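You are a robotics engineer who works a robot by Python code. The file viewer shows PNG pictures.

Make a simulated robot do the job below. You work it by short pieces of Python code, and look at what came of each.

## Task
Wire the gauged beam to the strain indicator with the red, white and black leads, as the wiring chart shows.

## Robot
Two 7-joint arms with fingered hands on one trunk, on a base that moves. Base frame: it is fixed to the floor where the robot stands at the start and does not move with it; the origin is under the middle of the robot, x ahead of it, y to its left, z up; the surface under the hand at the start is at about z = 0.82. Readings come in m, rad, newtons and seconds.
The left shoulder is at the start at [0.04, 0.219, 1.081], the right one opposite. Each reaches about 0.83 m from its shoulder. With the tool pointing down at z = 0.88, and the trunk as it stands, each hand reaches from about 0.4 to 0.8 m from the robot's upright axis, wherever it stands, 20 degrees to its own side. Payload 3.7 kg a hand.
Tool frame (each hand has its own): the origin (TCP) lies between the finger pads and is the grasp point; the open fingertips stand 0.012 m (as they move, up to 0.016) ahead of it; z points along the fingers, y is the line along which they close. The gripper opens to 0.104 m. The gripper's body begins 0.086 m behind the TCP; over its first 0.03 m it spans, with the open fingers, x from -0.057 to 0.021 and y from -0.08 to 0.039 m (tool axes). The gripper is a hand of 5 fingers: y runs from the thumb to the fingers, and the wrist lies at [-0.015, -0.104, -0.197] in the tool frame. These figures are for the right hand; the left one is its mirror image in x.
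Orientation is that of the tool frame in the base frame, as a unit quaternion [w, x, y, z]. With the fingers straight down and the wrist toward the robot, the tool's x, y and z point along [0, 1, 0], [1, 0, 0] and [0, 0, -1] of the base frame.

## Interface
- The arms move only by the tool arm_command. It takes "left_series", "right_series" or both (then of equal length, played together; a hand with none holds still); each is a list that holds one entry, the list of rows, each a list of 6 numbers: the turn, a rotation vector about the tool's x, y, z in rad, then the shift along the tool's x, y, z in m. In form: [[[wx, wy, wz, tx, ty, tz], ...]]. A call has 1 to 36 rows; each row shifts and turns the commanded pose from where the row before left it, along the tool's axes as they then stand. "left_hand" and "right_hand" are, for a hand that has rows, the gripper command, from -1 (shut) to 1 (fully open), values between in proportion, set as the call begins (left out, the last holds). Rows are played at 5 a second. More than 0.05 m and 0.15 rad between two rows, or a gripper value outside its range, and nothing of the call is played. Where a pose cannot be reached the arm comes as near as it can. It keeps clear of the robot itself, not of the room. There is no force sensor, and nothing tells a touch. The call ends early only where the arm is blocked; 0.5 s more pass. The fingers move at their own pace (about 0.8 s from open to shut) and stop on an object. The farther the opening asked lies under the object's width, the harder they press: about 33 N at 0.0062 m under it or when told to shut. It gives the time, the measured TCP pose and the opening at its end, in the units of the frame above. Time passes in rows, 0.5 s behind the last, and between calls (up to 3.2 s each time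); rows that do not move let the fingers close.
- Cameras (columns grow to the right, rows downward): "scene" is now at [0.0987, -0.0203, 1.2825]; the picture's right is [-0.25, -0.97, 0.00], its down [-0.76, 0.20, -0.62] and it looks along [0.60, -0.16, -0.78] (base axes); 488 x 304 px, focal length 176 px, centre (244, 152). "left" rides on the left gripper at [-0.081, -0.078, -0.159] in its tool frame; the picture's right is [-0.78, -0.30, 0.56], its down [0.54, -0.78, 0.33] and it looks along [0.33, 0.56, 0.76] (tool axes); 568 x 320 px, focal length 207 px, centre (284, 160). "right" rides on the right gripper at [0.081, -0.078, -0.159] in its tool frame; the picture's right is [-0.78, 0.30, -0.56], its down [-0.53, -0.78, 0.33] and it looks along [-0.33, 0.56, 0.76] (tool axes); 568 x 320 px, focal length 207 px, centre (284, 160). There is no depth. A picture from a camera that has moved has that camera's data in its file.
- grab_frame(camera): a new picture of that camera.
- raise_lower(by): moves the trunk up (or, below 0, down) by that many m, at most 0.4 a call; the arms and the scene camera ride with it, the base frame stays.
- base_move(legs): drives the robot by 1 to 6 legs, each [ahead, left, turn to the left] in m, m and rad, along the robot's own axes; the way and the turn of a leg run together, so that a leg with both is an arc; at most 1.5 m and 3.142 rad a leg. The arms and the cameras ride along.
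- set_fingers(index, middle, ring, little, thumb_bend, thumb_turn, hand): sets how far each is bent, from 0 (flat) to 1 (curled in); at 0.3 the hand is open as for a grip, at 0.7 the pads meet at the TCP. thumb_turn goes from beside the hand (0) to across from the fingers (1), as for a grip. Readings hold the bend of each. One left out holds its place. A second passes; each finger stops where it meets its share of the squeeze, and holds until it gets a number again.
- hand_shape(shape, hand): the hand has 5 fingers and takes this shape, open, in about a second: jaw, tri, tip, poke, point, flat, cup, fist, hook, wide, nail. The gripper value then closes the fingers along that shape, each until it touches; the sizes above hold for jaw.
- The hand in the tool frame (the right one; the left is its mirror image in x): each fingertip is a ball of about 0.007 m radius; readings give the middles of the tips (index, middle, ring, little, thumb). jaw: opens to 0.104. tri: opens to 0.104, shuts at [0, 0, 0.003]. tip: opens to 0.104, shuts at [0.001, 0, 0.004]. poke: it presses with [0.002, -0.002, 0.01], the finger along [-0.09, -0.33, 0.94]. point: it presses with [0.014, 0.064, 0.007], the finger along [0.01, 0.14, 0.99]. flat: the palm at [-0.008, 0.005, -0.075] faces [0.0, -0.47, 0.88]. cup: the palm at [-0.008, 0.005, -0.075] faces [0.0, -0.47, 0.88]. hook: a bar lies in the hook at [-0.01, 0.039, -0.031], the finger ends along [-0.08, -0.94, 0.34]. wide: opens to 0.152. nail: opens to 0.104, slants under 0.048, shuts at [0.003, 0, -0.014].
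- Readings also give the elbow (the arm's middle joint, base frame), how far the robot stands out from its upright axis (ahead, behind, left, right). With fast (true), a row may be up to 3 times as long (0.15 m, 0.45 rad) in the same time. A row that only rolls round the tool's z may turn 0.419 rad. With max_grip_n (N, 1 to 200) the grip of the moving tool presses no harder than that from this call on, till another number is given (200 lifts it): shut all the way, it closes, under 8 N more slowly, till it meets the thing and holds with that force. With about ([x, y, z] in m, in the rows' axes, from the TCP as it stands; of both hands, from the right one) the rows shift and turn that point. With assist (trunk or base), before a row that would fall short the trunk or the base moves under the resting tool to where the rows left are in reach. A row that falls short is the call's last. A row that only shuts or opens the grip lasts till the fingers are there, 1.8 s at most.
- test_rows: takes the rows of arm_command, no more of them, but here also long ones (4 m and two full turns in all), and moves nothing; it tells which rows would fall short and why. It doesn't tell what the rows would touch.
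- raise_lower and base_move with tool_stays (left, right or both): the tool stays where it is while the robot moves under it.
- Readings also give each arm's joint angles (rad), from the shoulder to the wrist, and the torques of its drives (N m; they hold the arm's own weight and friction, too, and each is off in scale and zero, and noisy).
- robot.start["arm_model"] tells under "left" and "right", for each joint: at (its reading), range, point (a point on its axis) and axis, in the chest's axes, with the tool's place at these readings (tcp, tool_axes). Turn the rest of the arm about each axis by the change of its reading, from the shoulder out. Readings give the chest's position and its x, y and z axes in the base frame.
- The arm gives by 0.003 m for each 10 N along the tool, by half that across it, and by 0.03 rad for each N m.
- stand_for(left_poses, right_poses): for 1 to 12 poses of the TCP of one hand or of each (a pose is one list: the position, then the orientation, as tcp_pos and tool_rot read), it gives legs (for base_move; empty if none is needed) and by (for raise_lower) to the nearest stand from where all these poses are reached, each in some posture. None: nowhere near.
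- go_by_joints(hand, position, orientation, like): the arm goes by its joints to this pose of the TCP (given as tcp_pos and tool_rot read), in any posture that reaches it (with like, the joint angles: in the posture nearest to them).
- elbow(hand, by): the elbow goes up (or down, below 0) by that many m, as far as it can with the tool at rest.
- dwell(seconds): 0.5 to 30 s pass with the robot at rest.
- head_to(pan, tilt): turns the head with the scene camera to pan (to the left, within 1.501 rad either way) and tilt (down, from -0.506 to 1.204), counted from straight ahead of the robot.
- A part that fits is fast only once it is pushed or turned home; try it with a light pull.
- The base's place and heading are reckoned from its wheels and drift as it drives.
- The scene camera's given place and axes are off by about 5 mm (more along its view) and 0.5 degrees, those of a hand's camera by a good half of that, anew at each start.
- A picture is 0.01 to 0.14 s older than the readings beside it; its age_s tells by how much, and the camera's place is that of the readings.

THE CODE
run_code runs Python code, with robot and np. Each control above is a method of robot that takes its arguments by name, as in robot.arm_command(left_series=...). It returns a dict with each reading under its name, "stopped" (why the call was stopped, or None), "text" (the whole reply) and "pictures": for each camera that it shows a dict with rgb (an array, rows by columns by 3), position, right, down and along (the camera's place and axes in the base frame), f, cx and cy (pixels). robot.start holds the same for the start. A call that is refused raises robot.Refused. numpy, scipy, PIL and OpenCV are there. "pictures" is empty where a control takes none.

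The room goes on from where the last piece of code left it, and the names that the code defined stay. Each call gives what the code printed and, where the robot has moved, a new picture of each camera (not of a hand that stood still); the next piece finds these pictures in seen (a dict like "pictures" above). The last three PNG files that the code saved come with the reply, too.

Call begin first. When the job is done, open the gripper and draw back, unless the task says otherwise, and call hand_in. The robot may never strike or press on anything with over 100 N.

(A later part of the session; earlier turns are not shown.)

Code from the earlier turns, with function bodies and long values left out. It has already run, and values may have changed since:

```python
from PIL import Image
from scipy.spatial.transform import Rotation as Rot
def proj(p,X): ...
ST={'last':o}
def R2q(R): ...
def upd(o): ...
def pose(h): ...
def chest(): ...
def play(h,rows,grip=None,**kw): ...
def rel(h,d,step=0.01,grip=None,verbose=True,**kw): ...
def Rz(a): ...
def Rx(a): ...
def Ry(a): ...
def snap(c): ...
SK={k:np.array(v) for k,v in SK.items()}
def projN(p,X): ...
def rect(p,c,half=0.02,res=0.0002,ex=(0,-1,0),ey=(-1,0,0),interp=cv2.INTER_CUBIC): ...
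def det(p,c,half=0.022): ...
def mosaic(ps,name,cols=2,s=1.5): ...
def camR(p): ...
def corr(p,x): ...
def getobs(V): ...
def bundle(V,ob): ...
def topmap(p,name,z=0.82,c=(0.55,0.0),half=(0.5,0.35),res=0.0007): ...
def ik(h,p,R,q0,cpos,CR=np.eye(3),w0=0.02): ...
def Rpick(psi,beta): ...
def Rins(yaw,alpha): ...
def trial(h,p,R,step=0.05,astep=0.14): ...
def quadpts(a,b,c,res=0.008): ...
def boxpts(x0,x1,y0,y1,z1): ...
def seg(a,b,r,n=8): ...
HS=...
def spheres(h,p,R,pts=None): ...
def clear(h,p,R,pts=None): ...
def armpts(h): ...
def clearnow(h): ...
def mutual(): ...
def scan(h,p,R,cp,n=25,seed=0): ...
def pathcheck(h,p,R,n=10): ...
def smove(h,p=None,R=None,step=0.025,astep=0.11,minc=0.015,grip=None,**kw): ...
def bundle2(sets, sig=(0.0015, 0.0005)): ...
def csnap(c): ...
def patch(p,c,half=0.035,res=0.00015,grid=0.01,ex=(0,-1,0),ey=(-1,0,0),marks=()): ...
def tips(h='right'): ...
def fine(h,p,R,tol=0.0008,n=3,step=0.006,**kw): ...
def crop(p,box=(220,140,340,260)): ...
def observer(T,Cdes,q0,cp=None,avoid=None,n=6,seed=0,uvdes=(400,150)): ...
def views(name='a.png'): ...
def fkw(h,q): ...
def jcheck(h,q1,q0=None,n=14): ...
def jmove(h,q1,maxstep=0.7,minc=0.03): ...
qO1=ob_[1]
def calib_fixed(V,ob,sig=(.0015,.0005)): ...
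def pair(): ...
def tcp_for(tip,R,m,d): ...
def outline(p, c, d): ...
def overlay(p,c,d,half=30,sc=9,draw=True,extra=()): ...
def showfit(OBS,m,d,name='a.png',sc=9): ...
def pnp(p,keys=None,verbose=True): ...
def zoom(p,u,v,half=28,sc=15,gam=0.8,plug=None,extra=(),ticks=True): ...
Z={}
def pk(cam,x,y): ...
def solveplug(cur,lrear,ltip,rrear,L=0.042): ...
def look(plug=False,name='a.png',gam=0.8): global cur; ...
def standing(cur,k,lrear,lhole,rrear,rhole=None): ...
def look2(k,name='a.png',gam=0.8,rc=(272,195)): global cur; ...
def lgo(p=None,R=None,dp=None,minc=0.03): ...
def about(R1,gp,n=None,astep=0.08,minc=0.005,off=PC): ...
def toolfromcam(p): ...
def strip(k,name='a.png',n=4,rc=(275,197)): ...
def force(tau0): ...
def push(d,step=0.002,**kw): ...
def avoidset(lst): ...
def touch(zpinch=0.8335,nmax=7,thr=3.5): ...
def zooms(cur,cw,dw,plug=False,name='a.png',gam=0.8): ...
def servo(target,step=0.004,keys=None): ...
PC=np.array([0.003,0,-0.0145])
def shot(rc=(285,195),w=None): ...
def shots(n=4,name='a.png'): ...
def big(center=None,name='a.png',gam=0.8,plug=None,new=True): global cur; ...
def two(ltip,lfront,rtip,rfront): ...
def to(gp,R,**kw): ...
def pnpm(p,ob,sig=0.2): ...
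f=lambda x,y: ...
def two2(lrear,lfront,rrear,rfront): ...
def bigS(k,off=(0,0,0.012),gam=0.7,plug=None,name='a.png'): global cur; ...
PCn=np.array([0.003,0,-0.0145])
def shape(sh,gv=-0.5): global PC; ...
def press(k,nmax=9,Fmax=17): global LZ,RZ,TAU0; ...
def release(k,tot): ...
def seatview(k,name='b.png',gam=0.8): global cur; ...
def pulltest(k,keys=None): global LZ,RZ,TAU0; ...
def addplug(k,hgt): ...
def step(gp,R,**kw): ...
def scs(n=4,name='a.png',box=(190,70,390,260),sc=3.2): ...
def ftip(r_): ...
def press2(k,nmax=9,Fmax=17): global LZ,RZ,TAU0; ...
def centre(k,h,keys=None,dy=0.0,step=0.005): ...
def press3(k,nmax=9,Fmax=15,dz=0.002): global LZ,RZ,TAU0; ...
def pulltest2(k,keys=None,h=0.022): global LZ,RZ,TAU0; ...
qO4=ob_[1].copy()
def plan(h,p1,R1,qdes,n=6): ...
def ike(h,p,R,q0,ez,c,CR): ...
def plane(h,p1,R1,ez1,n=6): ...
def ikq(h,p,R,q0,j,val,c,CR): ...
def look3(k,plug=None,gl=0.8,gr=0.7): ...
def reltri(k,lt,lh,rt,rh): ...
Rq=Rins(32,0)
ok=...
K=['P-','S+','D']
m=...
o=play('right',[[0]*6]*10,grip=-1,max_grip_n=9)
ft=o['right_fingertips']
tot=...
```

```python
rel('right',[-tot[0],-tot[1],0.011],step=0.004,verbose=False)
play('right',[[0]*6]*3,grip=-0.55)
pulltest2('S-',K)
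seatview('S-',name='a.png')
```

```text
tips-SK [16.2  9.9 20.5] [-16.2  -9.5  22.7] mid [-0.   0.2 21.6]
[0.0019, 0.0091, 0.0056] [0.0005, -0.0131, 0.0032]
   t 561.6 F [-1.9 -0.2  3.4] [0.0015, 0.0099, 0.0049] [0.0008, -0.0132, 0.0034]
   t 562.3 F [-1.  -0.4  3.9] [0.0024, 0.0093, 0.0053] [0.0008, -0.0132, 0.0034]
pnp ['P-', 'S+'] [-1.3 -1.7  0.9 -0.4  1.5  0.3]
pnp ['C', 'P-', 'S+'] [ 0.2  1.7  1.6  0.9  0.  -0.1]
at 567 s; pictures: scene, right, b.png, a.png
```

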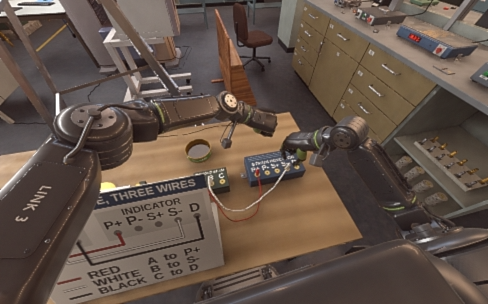

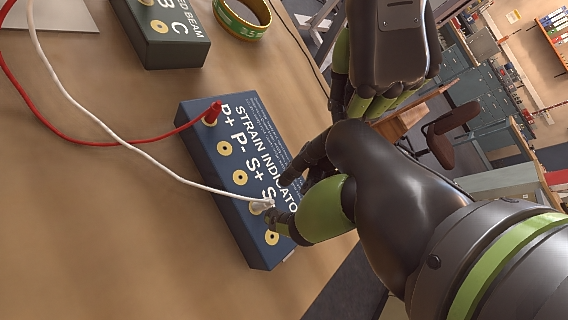

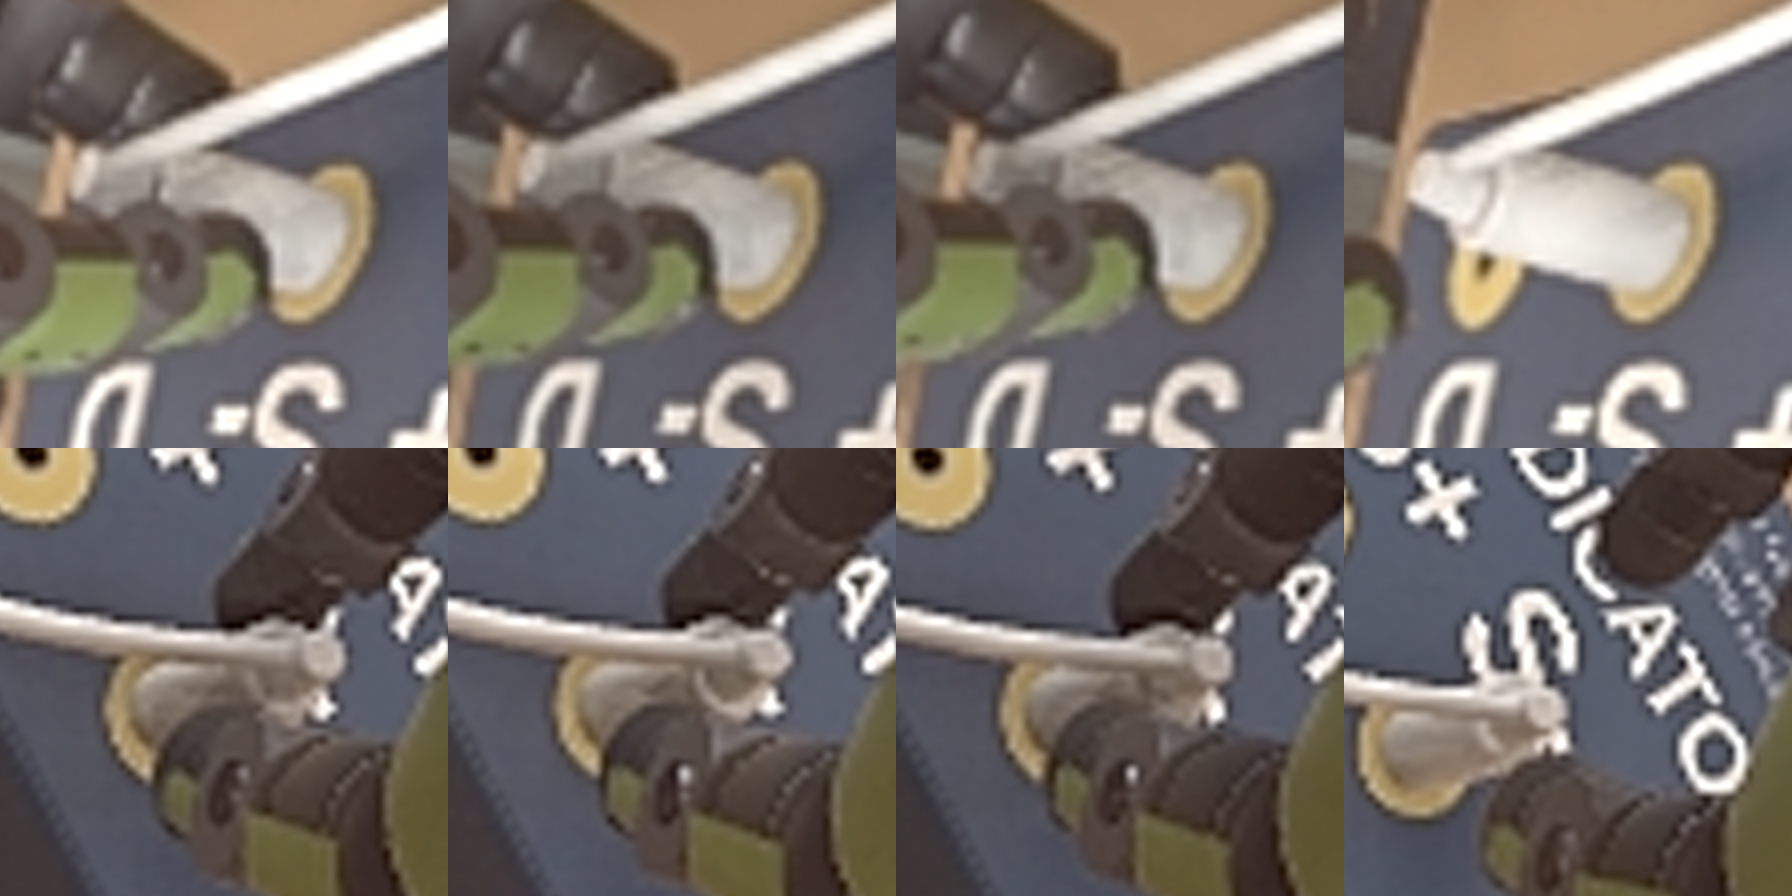

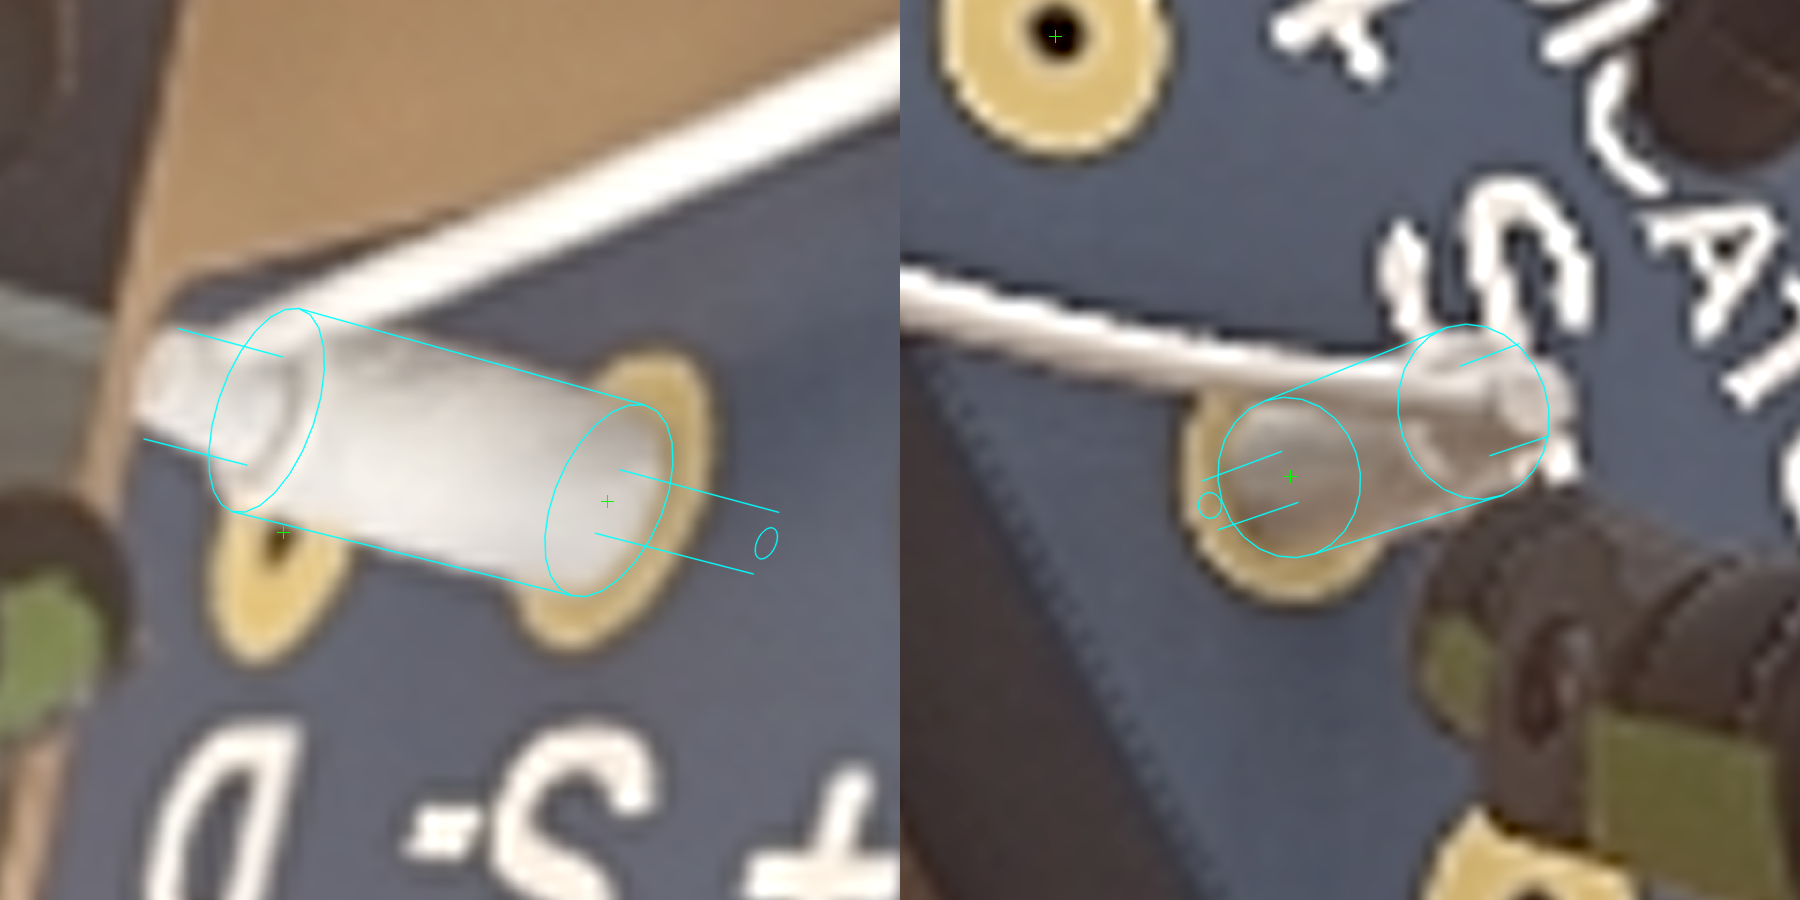

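```python
addplug('S-',0.04)
ok=to([0.50,-0.33,0.99],Rins(15,0))
qP=qO1.copy();qP[0]+=0.28
print(jcheck('left',qP))
for qq in (qO4+(qP-qO4)*0.5,qP):
    p,R,_=fkw('left',qq)
    o=upd(robot.go_by_joints(hand='left',position=list(map(float,p)),orientation=R2q(R),like=list(map(float,qq))))
    print(o['left_joint angles'],o['left_tcp_pos'],o['left_elbow'],clearnow('left')['chart'])
upd(robot.head_to(pan=-0.05,tilt=0.8))
sc=snap('scene');topmap(sc,'a.png',z=0.826,c=(0.65,-0.03),half=(0.45,0.25),res=0.0005)
print(HS)
```

```text
right at [ 0.4987 -0.3306  0.9929] err mm [-1.4 -0.1 -0.6] ang 0.0054 w 0.0231 q [0.127, 0.864, 0.202, 2.236, 1.0, -1.599, 0.171]
{'chart': (0.052, 15, np.float64(0.0)), 'beam': (0.131, 0, np.float64(0.0)), 'ind': (0.1, 8, np.float64(0.0)), 'sieve': (0.157, 8, np.float64(0.36)), 'stuff': (0.25, 0, np.float64(0.86)), 'plugA': (0.122, 0, np.float64(0.14)), 'plugP+': (0.125, 5, np.float64(0.0)), 'plugB': (0.112, 0, np.float64(0.0)), 'plugS-': (0.123, 7, np.float64(0.0)), 'table': (0.146, 8, np.float64(0.0)), 'other': (0.098, 0, np.float64(0.0))}
[1.669, 0.229, -1.939, 1.14, 2.604, -0.653, -1.812] [0.6836, -0.0787, 1.0005] [0.4486, 0.2736, 1.2408] (0.085, 15)
[1.773, 0.595, -1.868, 1.328, 2.538, -0.827, -1.717] [0.6803, 0.0631, 1.0657] [0.4071, 0.3824, 1.2701] (0.114, 16)
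[([0.085, -0.085, -0.168], 0.024), ([0.05, -0.085, -0.165], 0.02), ([-0.015, -0.104, -0.197], 0.055), ([-0.015, -0.07, -0.14], 0.045), ([-0.015, -0.04, -0.105], 0.042), ([-0.018, -0.005, -0.08], 0.04), ([-0.036, 0.01, -0.055], 0.022), ([-0.015, 0.02, -0.045], 0.022), ([0, -0.035, -0.05], 0.018)]
at 572 s; pictures: scene, right, left, a.png
```

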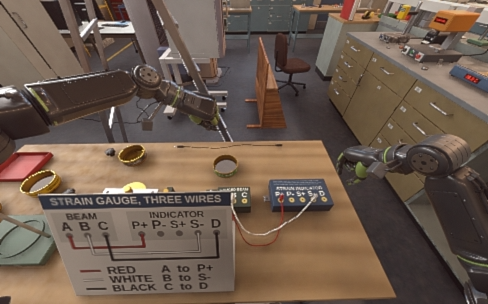

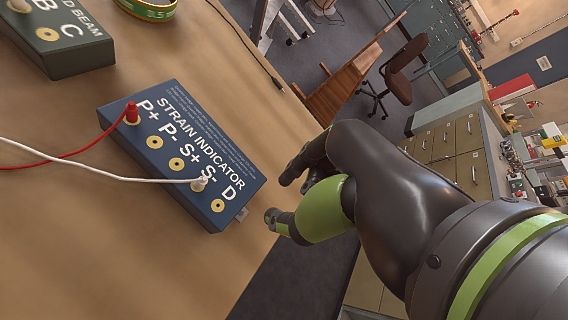

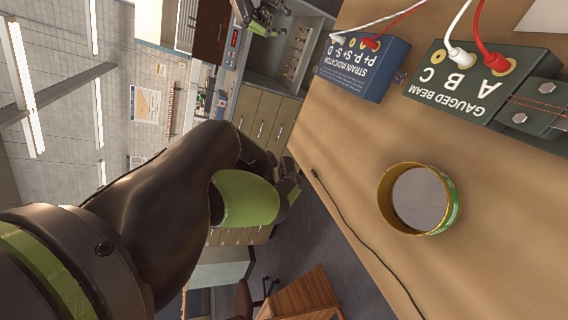

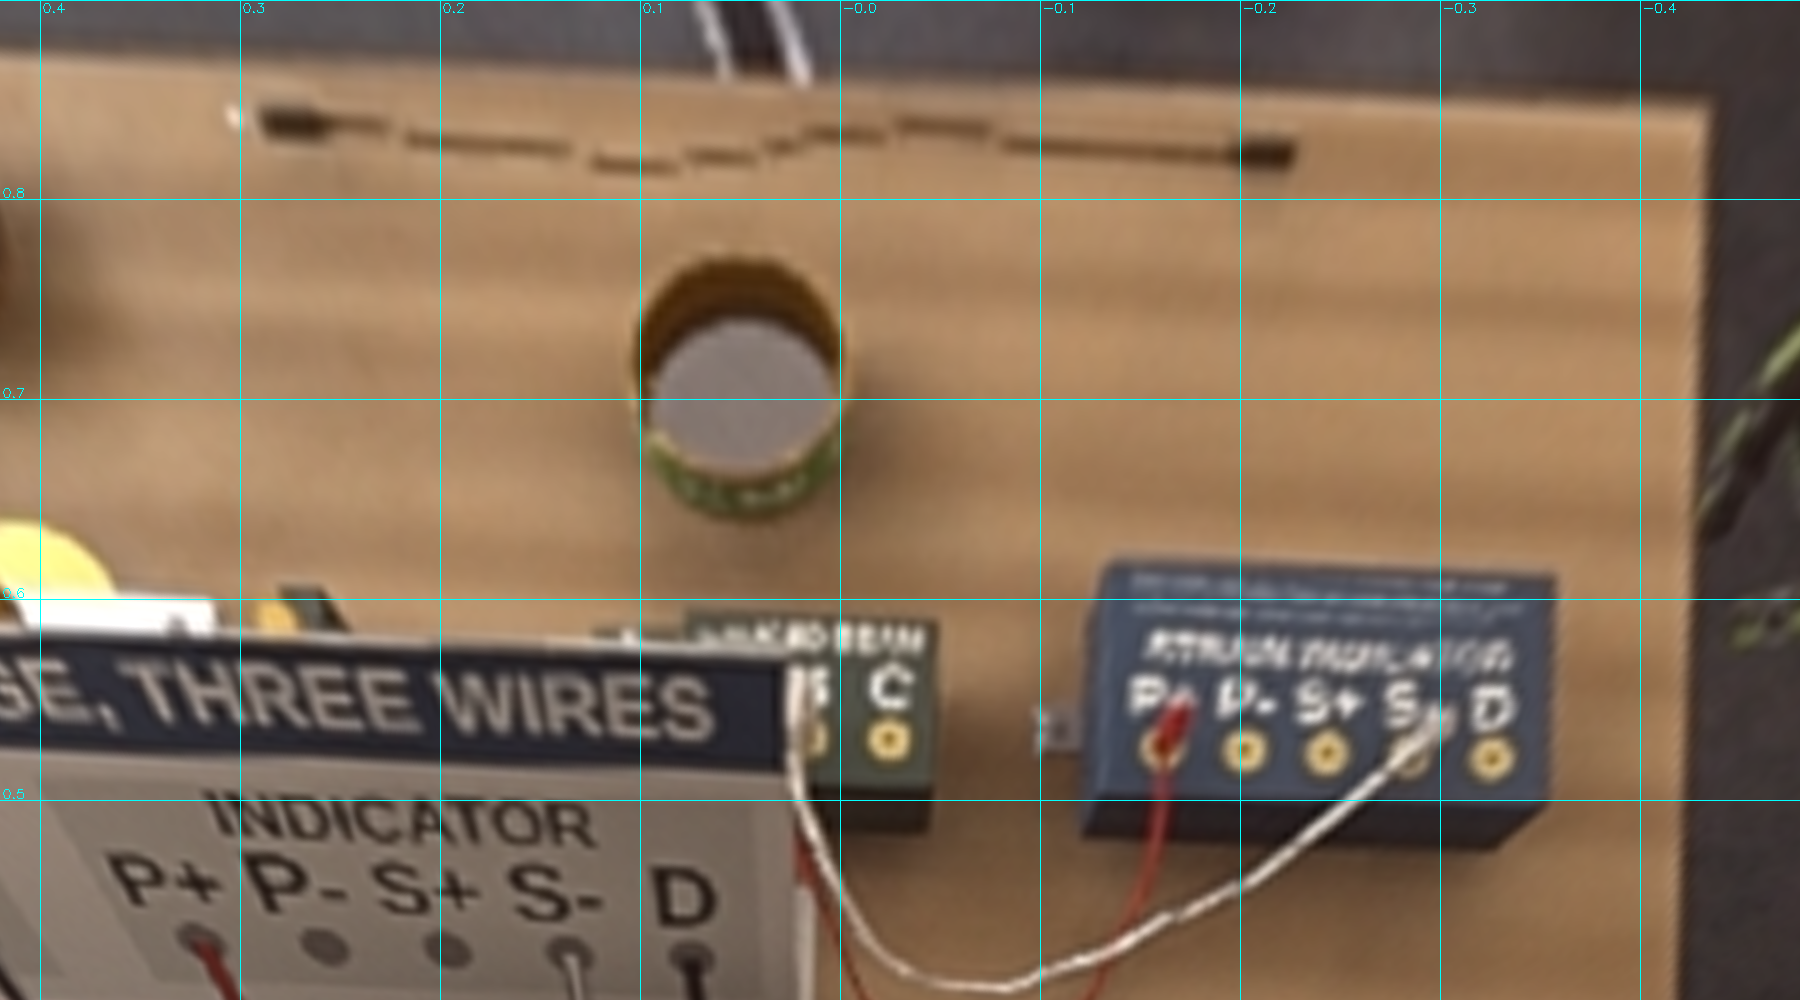

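```python
def Rpp(psi,beta,pitch):  # pitch about tool x: fingers lean toward +y_tool
    R=Rpick(psi,beta);return R@Rot.from_rotvec([-np.radians(pitch),0,0]).as_matrix()
print(np.round(Rpp(-90,0,10),2))
c,CR=chest();qs=np.array([0.8,0.3,-0.3,0.8,0.3,-1.0,0.3])
for cz in (1.22,1.19,1.15,1.10):
    for b,pt in ((0,0),(0,6),(0,12),(20,6),(40,6)):
        R=Rpp(-90,b,pt);p=np.array([0.822,-0.212,0.827])-R@PCn
        q,e,pts,mg=ik('right',p,R,qs,np.array([c[0],c[1],cz]),CR);print(cz,b,pt,np.round(q,2),round(e,4),round(mg,2))
for gp in ([0.68,-0.33,0.827],):
  for psi in (-110,-90,-70,-50,-30):
    R=Rpick(psi,48);p=np.array(gp)-R@PCn
    q,e,pts,mg=ik('right',p,R,np.array([0.8,0.5,-0.6,1.4,0.6,-1.0,-0.3]),c,CR);print(gp,psi,np.round(q,2),round(e,4),round(mg,2),{k:v for k,v in clear('right',p,R,pts).items() if v[0]<0.05})
```

```text
[[-0.    0.98  0.17]
 [ 1.    0.    0.  ]
 [ 0.    0.17 -0.98]]
1.22 0 0 [ 1.16  0.04 -0.32  0.15  0.31 -0.64  0.01] 0.0238 0.11
1.22 0 6 [ 0.97  0.11 -0.38  0.5   0.29 -0.69  0.13] 0.0005 0.46
1.22 0 12 [ 0.87  0.14 -0.4   0.65  0.24 -0.63  0.2 ] 0.0002 0.54
1.22 20 6 [ 1.02  0.03 -0.59  0.43 -0.08 -0.75  0.38] 0.0007 0.39
1.22 40 6 [ 1.11 -0.11 -0.86  0.14 -0.33 -0.75  0.61] 0.0739 0.1
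1.19 0 0 [ 1.08  0.09 -0.36  0.43  0.31 -0.83  0.09] 0.0008 0.39
1.19 0 6 [ 0.95  0.14 -0.39  0.65  0.28 -0.81  0.16] 0.0002 0.54
1.19 0 12 [ 0.87  0.17 -0.39  0.78  0.24 -0.74  0.22] 0.0001 0.57
1.19 20 6 [ 0.99  0.07 -0.57  0.61 -0.06 -0.88  0.33] 0.0003 0.48
1.19 40 6 [ 1.1  -0.07 -0.8   0.3  -0.31 -0.87  0.5 ] 0.0018 0.27
1.15 0 0 [ 1.06  0.13 -0.37  0.61  0.31 -0.99  0.12] 0.0003 0.53
1.15 0 6 [ 0.96  0.17 -0.39  0.78  0.29 -0.94  0.18] 0.0001 0.57
1.15 0 12 [ 0.88  0.19 -0.39  0.9   0.25 -0.87  0.23] 0.0 0.59
1.15 20 6 [ 1.    0.11 -0.56  0.75 -0.02 -1.01  0.29] 0.0002 0.51
1.15 40 6 [ 1.06  0.01 -0.75  0.58 -0.27 -1.05  0.38] 0.0004 0.41
1.1 0 0 [ 1.1   0.15 -0.37  0.73  0.32 -1.13  0.14] 0.0002 0.55
1.1 0 6 [ 1.    0.19 -0.38  0.89  0.3  -1.08  0.19] 0.0 0.59
1.1 0 12 [ 0.92  0.21 -0.38  1.    0.26 -1.    0.23] 0.0 0.61
1.1 20 6 [ 1.03  0.13 -0.55  0.86  0.02 -1.14  0.24] 0.0001 0.53
1.1 40 6 [ 1.07  0.05 -0.72  0.74 -0.22 -1.18  0.28] 0.0002 0.46
[0.68, -0.33, 0.827] -110 [ 0.77  0.32 -0.87  1.05 -0.26 -1.56  0.6 ] 0.0004 0.44 {'ind': (0.028, 3), 'plugS-': (0.037, 21), 'table': (0.015, 8)}
[0.68, -0.33, 0.827] -90 [ 0.6   0.45 -0.77  1.34 -0.28 -1.34  0.37] 0.0004 0.66 {'ind': (-0.019, 0), 'plugS-': (0.02, 22), 'table': (0.015, 8)}
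[0.68, -0.33, 0.827] -70 [ 0.45  0.55 -0.65  1.5  -0.2  -1.04  0.1 ] 0.0004 0.96 {'ind': (-0.019, 0), 'plugP+': (0.034, 0), 'plugS-': (0.013, 23), 'table': (0.015, 8)}
[0.68, -0.33, 0.827] -50 [ 0.37  0.67 -0.57  1.55  0.09 -0.72 -0.26] 0.0003 0.96 {'ind': (-0.02, 0), 'plugS-': (-0.012, 0), 'table': (0.015, 8)}
[0.68, -0.33, 0.827] -30 [ 0.52  0.9  -0.86  1.48  0.63 -0.36 -0.64] 0.0004 1.03 {'ind': (-0.021, 0), 'plugS-': (0.021, 0), 'table': (0.015, 8)}
at 572 s; pictures: none, as the robot has not moved
```

```python
qP2=qP.copy();qP2[0]+=0.33
print(jcheck('left',qP2))
p,R,pts=fkw('left',qP2);print(p,pts[3])
o=upd(robot.go_by_joints(hand='left',position=list(map(float,p)),orientation=R2q(R),like=list(map(float,qP2))))
print(o['left_joint angles'],o['left_tcp_pos'],o['left_elbow'],clearnow('left')['chart'])
ok=to([0.66,-0.29,1.06],Rpp(-90,10,5))
p,R=pose('left');print('left after lowering',clear('left',p-[0,0,0.11],R,armpts('left')-[0,0,0.11]))
p,R=pose('right');print('right after lowering',clear('right',p-[0,0,0.11],R,armpts('right')-[0,0,0.11]))
print(ST['last']['stands out'],ST['last']['chest position'])
```

```text
{'chart': (0.114, 16, np.float64(0.0)), 'beam': (0.232, 8, np.float64(0.0)), 'ind': (0.288, 7, np.float64(0.0)), 'sieve': (0.225, 8, np.float64(0.0)), 'stuff': (0.25, 0, np.float64(0.0)), 'plugA': (0.226, 7, np.float64(0.0)), 'plugP+': (0.312, 7, np.float64(0.0)), 'plugB': (0.238, 7, np.float64(0.0)), 'plugS-': (0.393, 7, np.float64(0.0)), 'table': (0.265, 8, np.float64(0.0)), 'other': (0.318, 0, np.float64(0.0))}
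[0.6998 0.0627 1.2481] [0.3726 0.376  1.3648]
[2.096, 0.6, -1.854, 1.335, 2.52, -0.826, -1.702] [0.7012, 0.0638, 1.2485] [0.3763, 0.3831, 1.3494] (0.184, 14)
right at [ 0.6609 -0.2926  1.0615] err mm [ 1.2 -2.7 -2. ] ang 0.007 w 0.0231 q [0.873, 0.63, -0.412, 1.829, 0.513, -1.73, 0.354]
left after lowering {'chart': (0.09, 15), 'beam': (0.296, 0), 'ind': (0.343, 7), 'sieve': (0.295, 8), 'stuff': (0.269, 13), 'plugA': (0.284, 7), 'plugP+': (0.359, 7), 'plugB': (0.296, 7), 'plugS-': (0.432, 7), 'table': (0.244, 10)}
right after lowering {'chart': (0.221, 0), 'beam': (0.236, 0), 'ind': (0.096, 16), 'sieve': (0.275, 0), 'stuff': (0.495, 0), 'plugA': (0.264, 0), 'plugP+': (0.176, 0), 'plugB': (0.243, 0), 'plugS-': (0.108, 20), 'table': (0.071, 16)}
[0.608, 0.302, 0.458, 0.477] [0.1005, 0.0002, 1.2168]
at 576 s; pictures: scene, right, left
```

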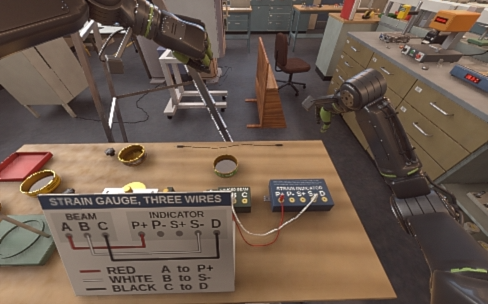

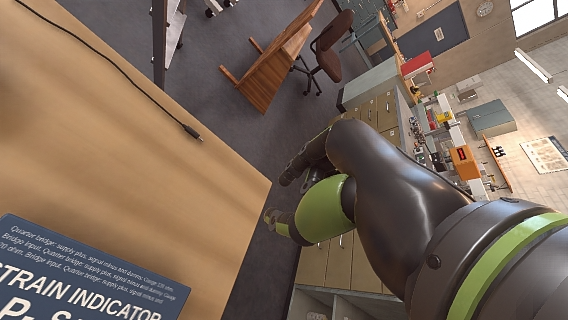

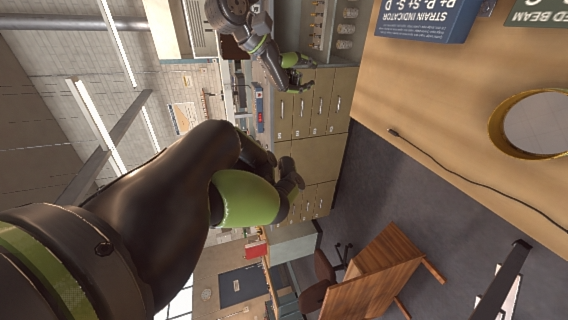

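```python
for i in range(2):
    o=upd(robot.raise_lower(by=-0.05));print(o['chest position'],o['chest axes'][0],o['stands out'],o['robot x, y, heading'],clearnow('left')['chart'],o['right_tcp_pos'])
    if o.get('stopped'): break
shape('nail',-0.55)
ok=to([0.80,-0.212,0.91],Rpp(-90,25,3))
r_=csnap('right');rv1=r_
Image.fromarray(patch(r_,[0.822,-0.212,0.826],half=0.05,res=0.000125)).save('a.png')
```

```text
[0.1002, -0.0002, 1.1676] [1.0, -0.0008, -0.0026] [0.607, 0.34, 0.457, 0.476] [0.0968, -0.0011, 0.001] (0.144, 14) [0.6605, -0.2923, 1.0126]
[0.0996, -0.0001, 1.1171] [1.0, -0.0008, -0.0023] [0.607, 0.37, 0.457, 0.475] [0.0968, -0.0011, 0.001] (0.099, 15) [0.66, -0.2921, 0.9607]
right at [ 0.8002 -0.2221  0.9002] err mm [-0.6 -1.3  2.1] ang 0.0026 w 0.0246 q [1.143, 0.222, -0.74, 1.035, 0.155, -1.4, 0.284]
at 584 s; pictures: scene, right, left, a.png
```

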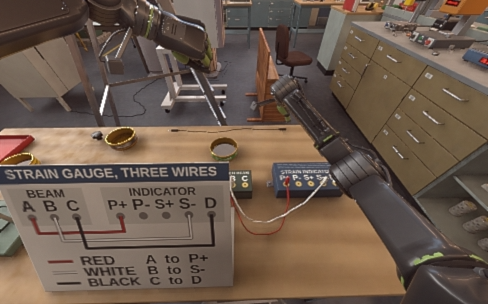

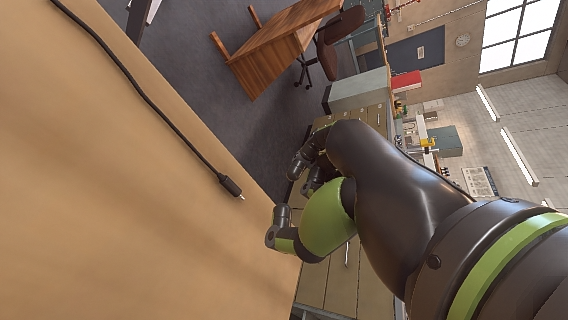

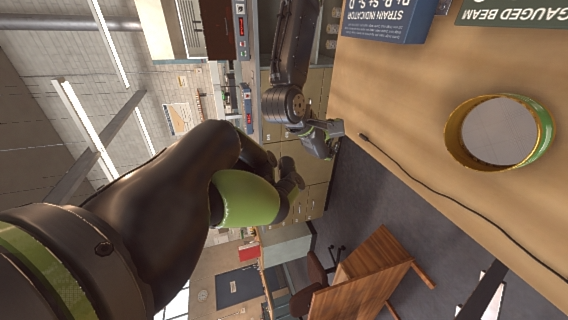

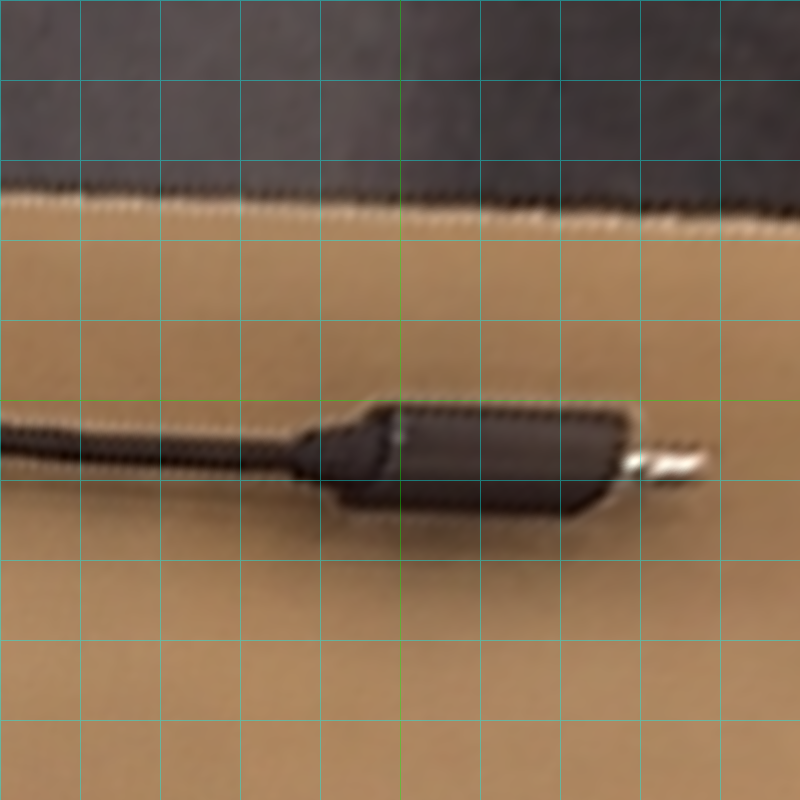

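```python
G=np.array([0.8145,-0.221,0.827]);Rp=Rpp(-92,48,1.5)
print(pathcheck('right',G-Rp@PC,Rp));trial('right',G-[0,0,0.004]-Rp@PC,Rp)
ok=to(G+[0,0,0.025],Rp,minc=0.008,step=0.015)
r_=csnap('right');l_=csnap('left');p,R=pose('right');print(p+R@PC,ST['last']['chest position'],clearnow('left')['chart'])
pl=(np.array([0.8145,-0.222,0.826]),np.array([np.cos(np.radians(-92)),np.sin(np.radians(-92)),0]))
a,Z['r']=zoom(r_,*proj(r_,pl[0]),half=45,sc=10,plug=pl,gam=0.6)
b,_=zoom(l_,*proj(l_,pl[0]),half=30,sc=15,plug=pl,gam=0.6)
Image.fromarray(np.hstack([a,b])).save('a.png')
```

```text
({'chart': (0.155, 15), 'beam': (0.095, 22), 'ind': (0.062, 21), 'sieve': (0.017, 0), 'stuff': (0.327, 0), 'plugA': (0.16, 21), 'plugP+': (0.042, 19), 'plugB': (0.133, 21), 'plugS-': (0.051, 16), 'table': (0.014, 8), 'other': (0.158, 2)}, array([ 1.174 , -0.0132, -0.9872,  0.486 , -0.1381, -1.2022,  0.4028]))
every row is in reach
right fingertips at the last pose, as now bent (base frame): [[0.834, -0.222, 0.824], [0.811, -0.203, 0.855], [0.808, -0.208, 0.872], [0.806, -0.211, 0.884], [0.795, -0.22, 0.824]]
right at [ 0.815  -0.2326  0.8435] err mm [ 0.6  1.2 -1. ] ang 0.003 w 0.0246 q [1.185, 0.016, -0.967, 0.574, -0.131, -1.264, 0.363]
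   near: {'sieve': (0.026, 0), 'plugP+': (0.049, 19), 'table': (0.038, 8)}
[ 0.815  -0.2198  0.851 ] [0.1012, 0.0004, 1.1169] (0.098, 15)
at 586 s; pictures: scene, right, a.png
```

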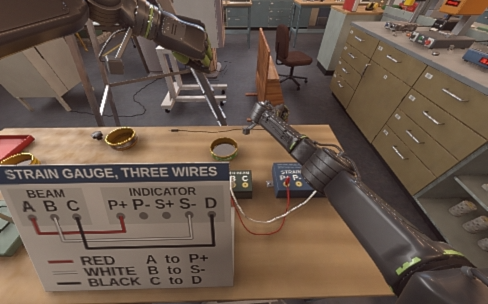

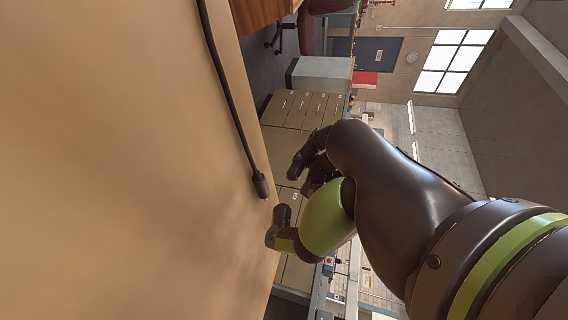

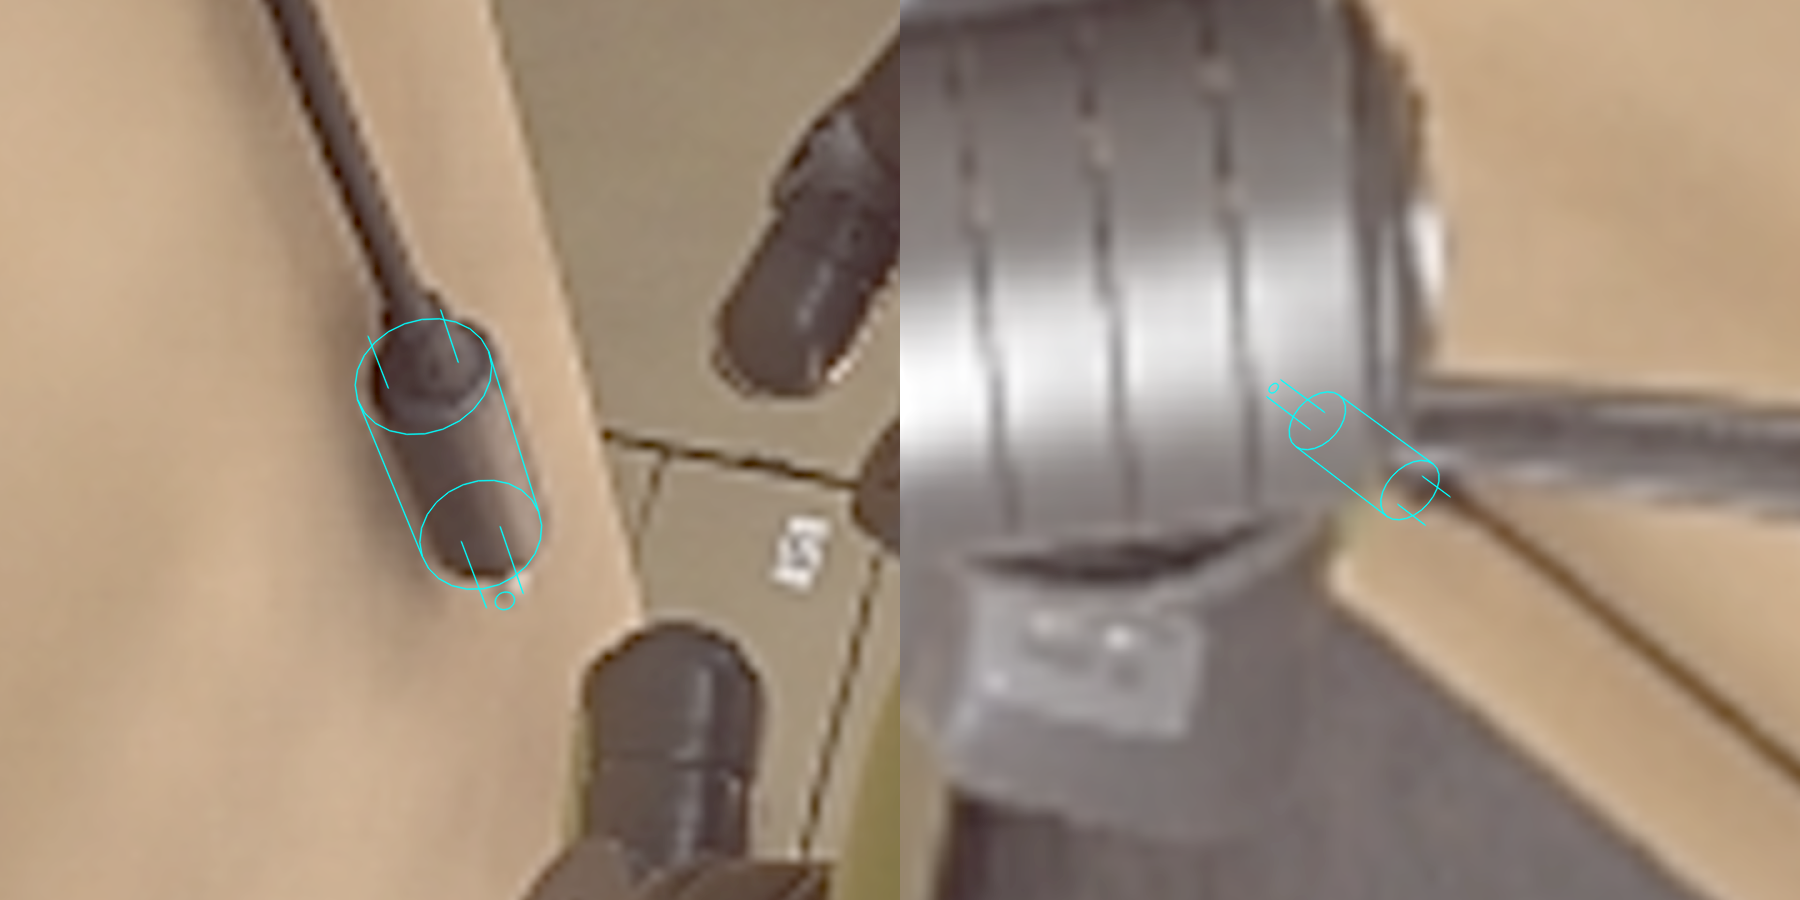

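```python
p,R=pose('right');g=p+R@PC
rel('right',[G[0]+0.0005-g[0],G[1]-g[1],-0.01],step=0.005)
touch(zpinch=0.832,nmax=6,thr=3.0)
IM=[];shot(rc=(285,195));print(tips(),clearnow('right'))
mosaic([zoom(IM[-1][2],285,192,40,10,plug=pl,gam=0.6)[0]],'a.png',1,1)
```

```text
right at [ 0.8159 -0.2338  0.8336] moved mm [ 0.9 -1.2 -9.9] w 0.0246
  touch 0 pinch [ 0.8159 -0.2217  0.832 ] F [ 0.1 -0.1 -0.2]
  touch 1 pinch [ 0.8157 -0.2211  0.8308] F [ 0.1 -0.3 -0.1]
  touch 2 pinch [ 0.8148 -0.2218  0.8291] F [-0.1 -0.2 -0.1]
  touch 3 pinch [ 0.816  -0.2207  0.8269] F [ 0.6 -0.1 -3. ]
  touch 4 pinch [ 0.8159 -0.2207  0.8271] F [ 0.2  0.3 -3.7]
t 591.3 w 0.0243 [0.0013, 0.019, -0.0139] [0.0011, -0.0201, -0.015]
(array([ 0.8349, -0.2226,  0.8283]), array([ 0.7958, -0.2213,  0.8284])) {'chart': (0.152, 15), 'beam': (0.096, 22), 'ind': (0.063, 21), 'sieve': (0.017, 0), 'stuff': (0.327, 0), 'plugA': (0.161, 21), 'plugP+': (0.044, 19), 'plugB': (0.133, 20), 'plugS-': (0.076, 16), 'table': (0.014, 8)}
at 591 s; pictures: scene, right, a.png
```

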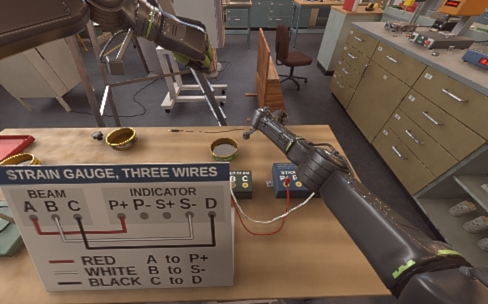

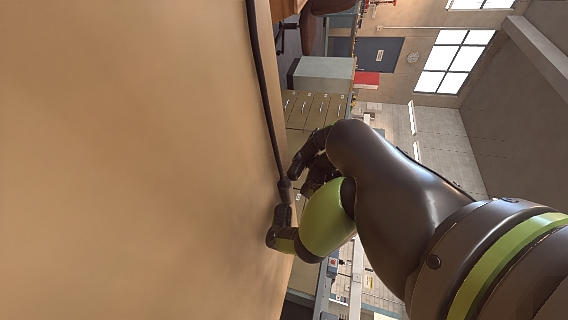

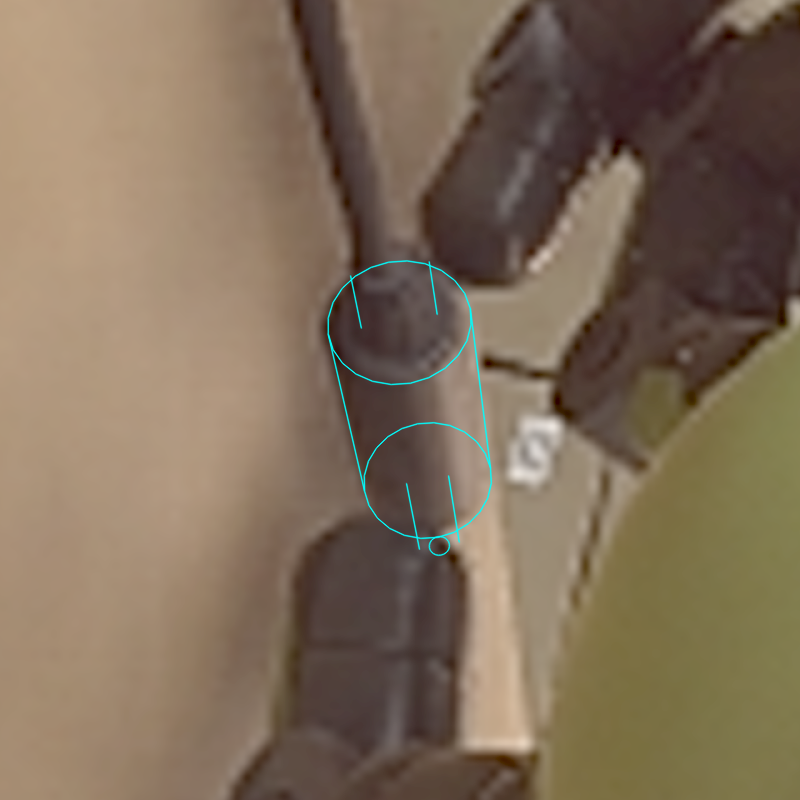

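```python
o=play('right',[[0]*6]*19,grip=-1,max_grip_n=5)
shot(rc=(285,192))
rel('right',[0,0,0.009],step=0.004);shot(rc=(285,192))
o=play('right',[[0]*6]*3,grip=-1,max_grip_n=7)
rel('right',[-0.006,-0.008,0.018],step=0.006);shot(rc=(285,192))
mosaic([zoom(a[2],285,192,30,10,gam=0.55)[0] for a in IM[-4:]],'a.png',2,1)
```

```text
t 595.5 w 0.0077 [0.0038, 0.0096, -0.0144] [0.0022, -0.0136, -0.0155]
right at [ 0.8155 -0.2337  0.8271] moved mm [-0.2 -1.8  6.3] w 0.0077
t 596.5 w 0.0077 [0.0034, 0.0102, -0.0138] [0.0022, -0.0129, -0.0153]
right at [ 0.8092 -0.2439  0.8464] moved mm [ -6.3 -10.2  19.3] w 0.0078
t 598.5 w 0.0078 [0.0034, 0.0102, -0.0138] [0.0023, -0.0128, -0.0151]
at 598 s; pictures: scene, right, a.png
```

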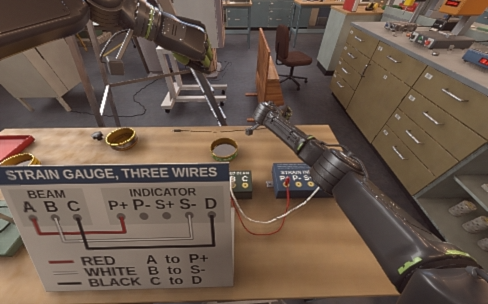

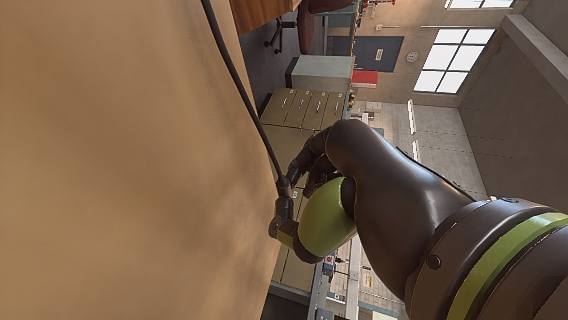

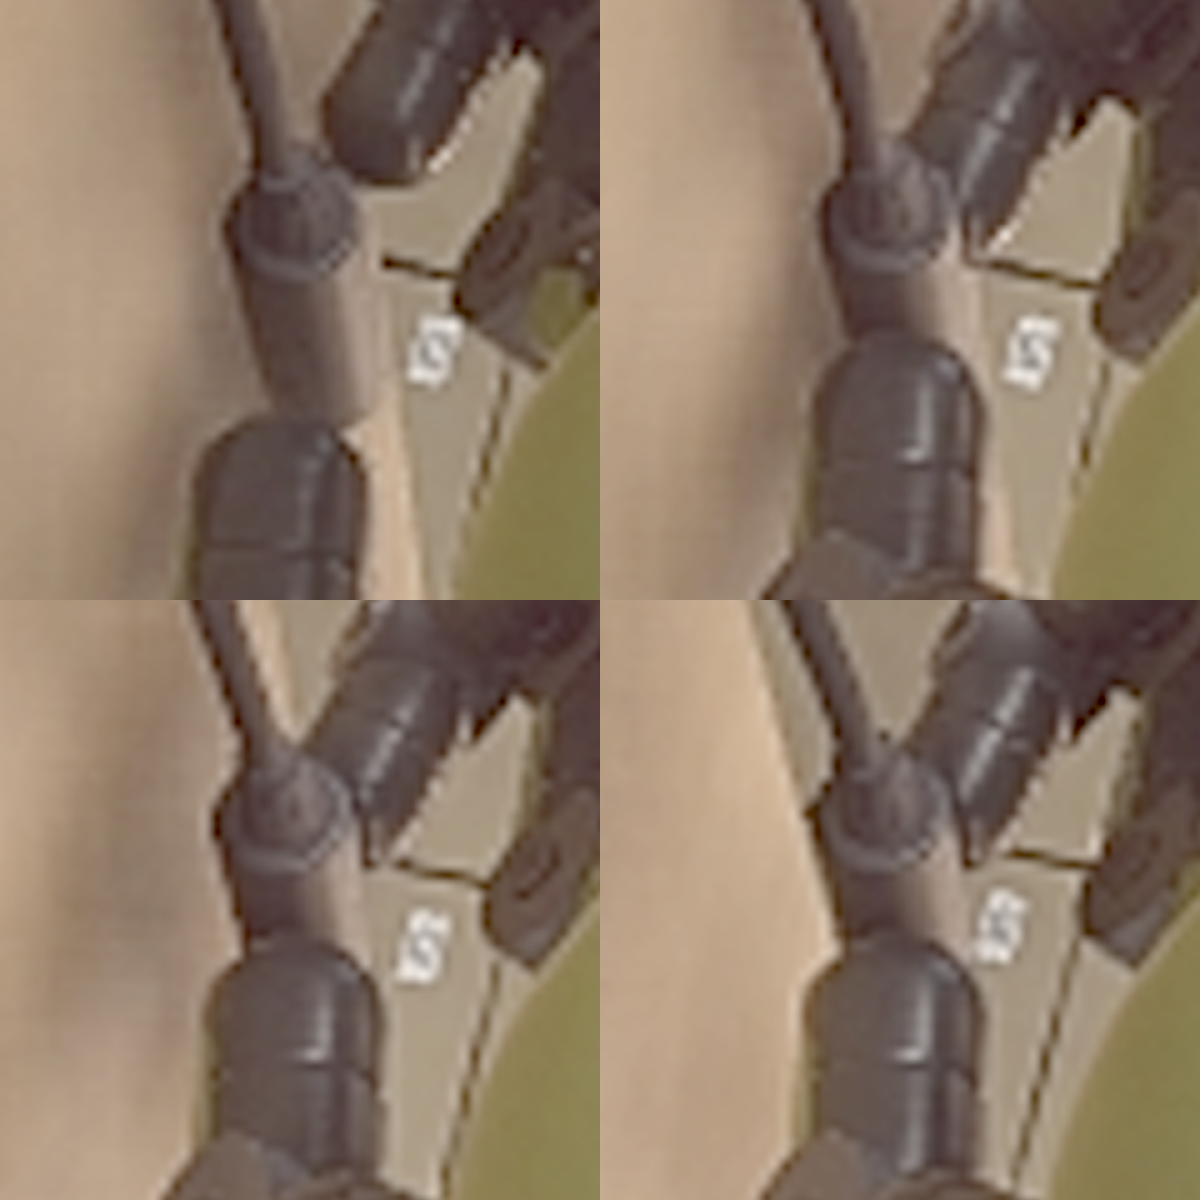

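```python
upd(robot.head_to(pan=-0.2,tilt=0.7))
SC=[snap('scene')]
ok=step([0.765,-0.30,0.88],Rpp(-95,40,0),step=0.01,minc=0.012)
if ok:
    o=upd(robot.raise_lower(by=0.10,tool_stays='right'));print(o['chest position'],o['right_tcp_pos'],o['right_elbow'],o['right_joint angles'],o['trunk travel left (down, up)'])
    SC.append(snap('scene'));shot(rc=(285,192))
topmap(SC[-1],'a.png',z=0.826,c=(0.65,-0.08),half=(0.45,0.25),res=0.0006)
mosaic([zoom(a[2],285,192,30,10,gam=0.55)[0] for a in IM[-3:]],'b.png',3,1)
```

```text
right at [ 0.765  -0.3097  0.8712] err mm [1.  1.9 0.4] ang 0.0061 w 0.0078 q [1.089, 0.37, -0.908, 1.119, 0.068, -1.497, 0.332]
   near: {'plugS-': (0.048, 19)}
t 602.1 w 0.0078 [0.0034, 0.0102, -0.0138] [0.0023, -0.0128, -0.0151]
[0.1026, -0.0002, 1.2157] [0.7655, -0.3093, 0.8703] [0.3999, -0.3021, 1.0616] [0.995, 0.316, -0.986, 0.932, 0.01, -1.297, 0.475] [-0.455, 0.016]
t 604.3 w 0.0078 [0.0034, 0.0102, -0.0138] [0.0023, -0.0128, -0.0151]
at 604 s; pictures: scene, right, left, a.png, b.png
```

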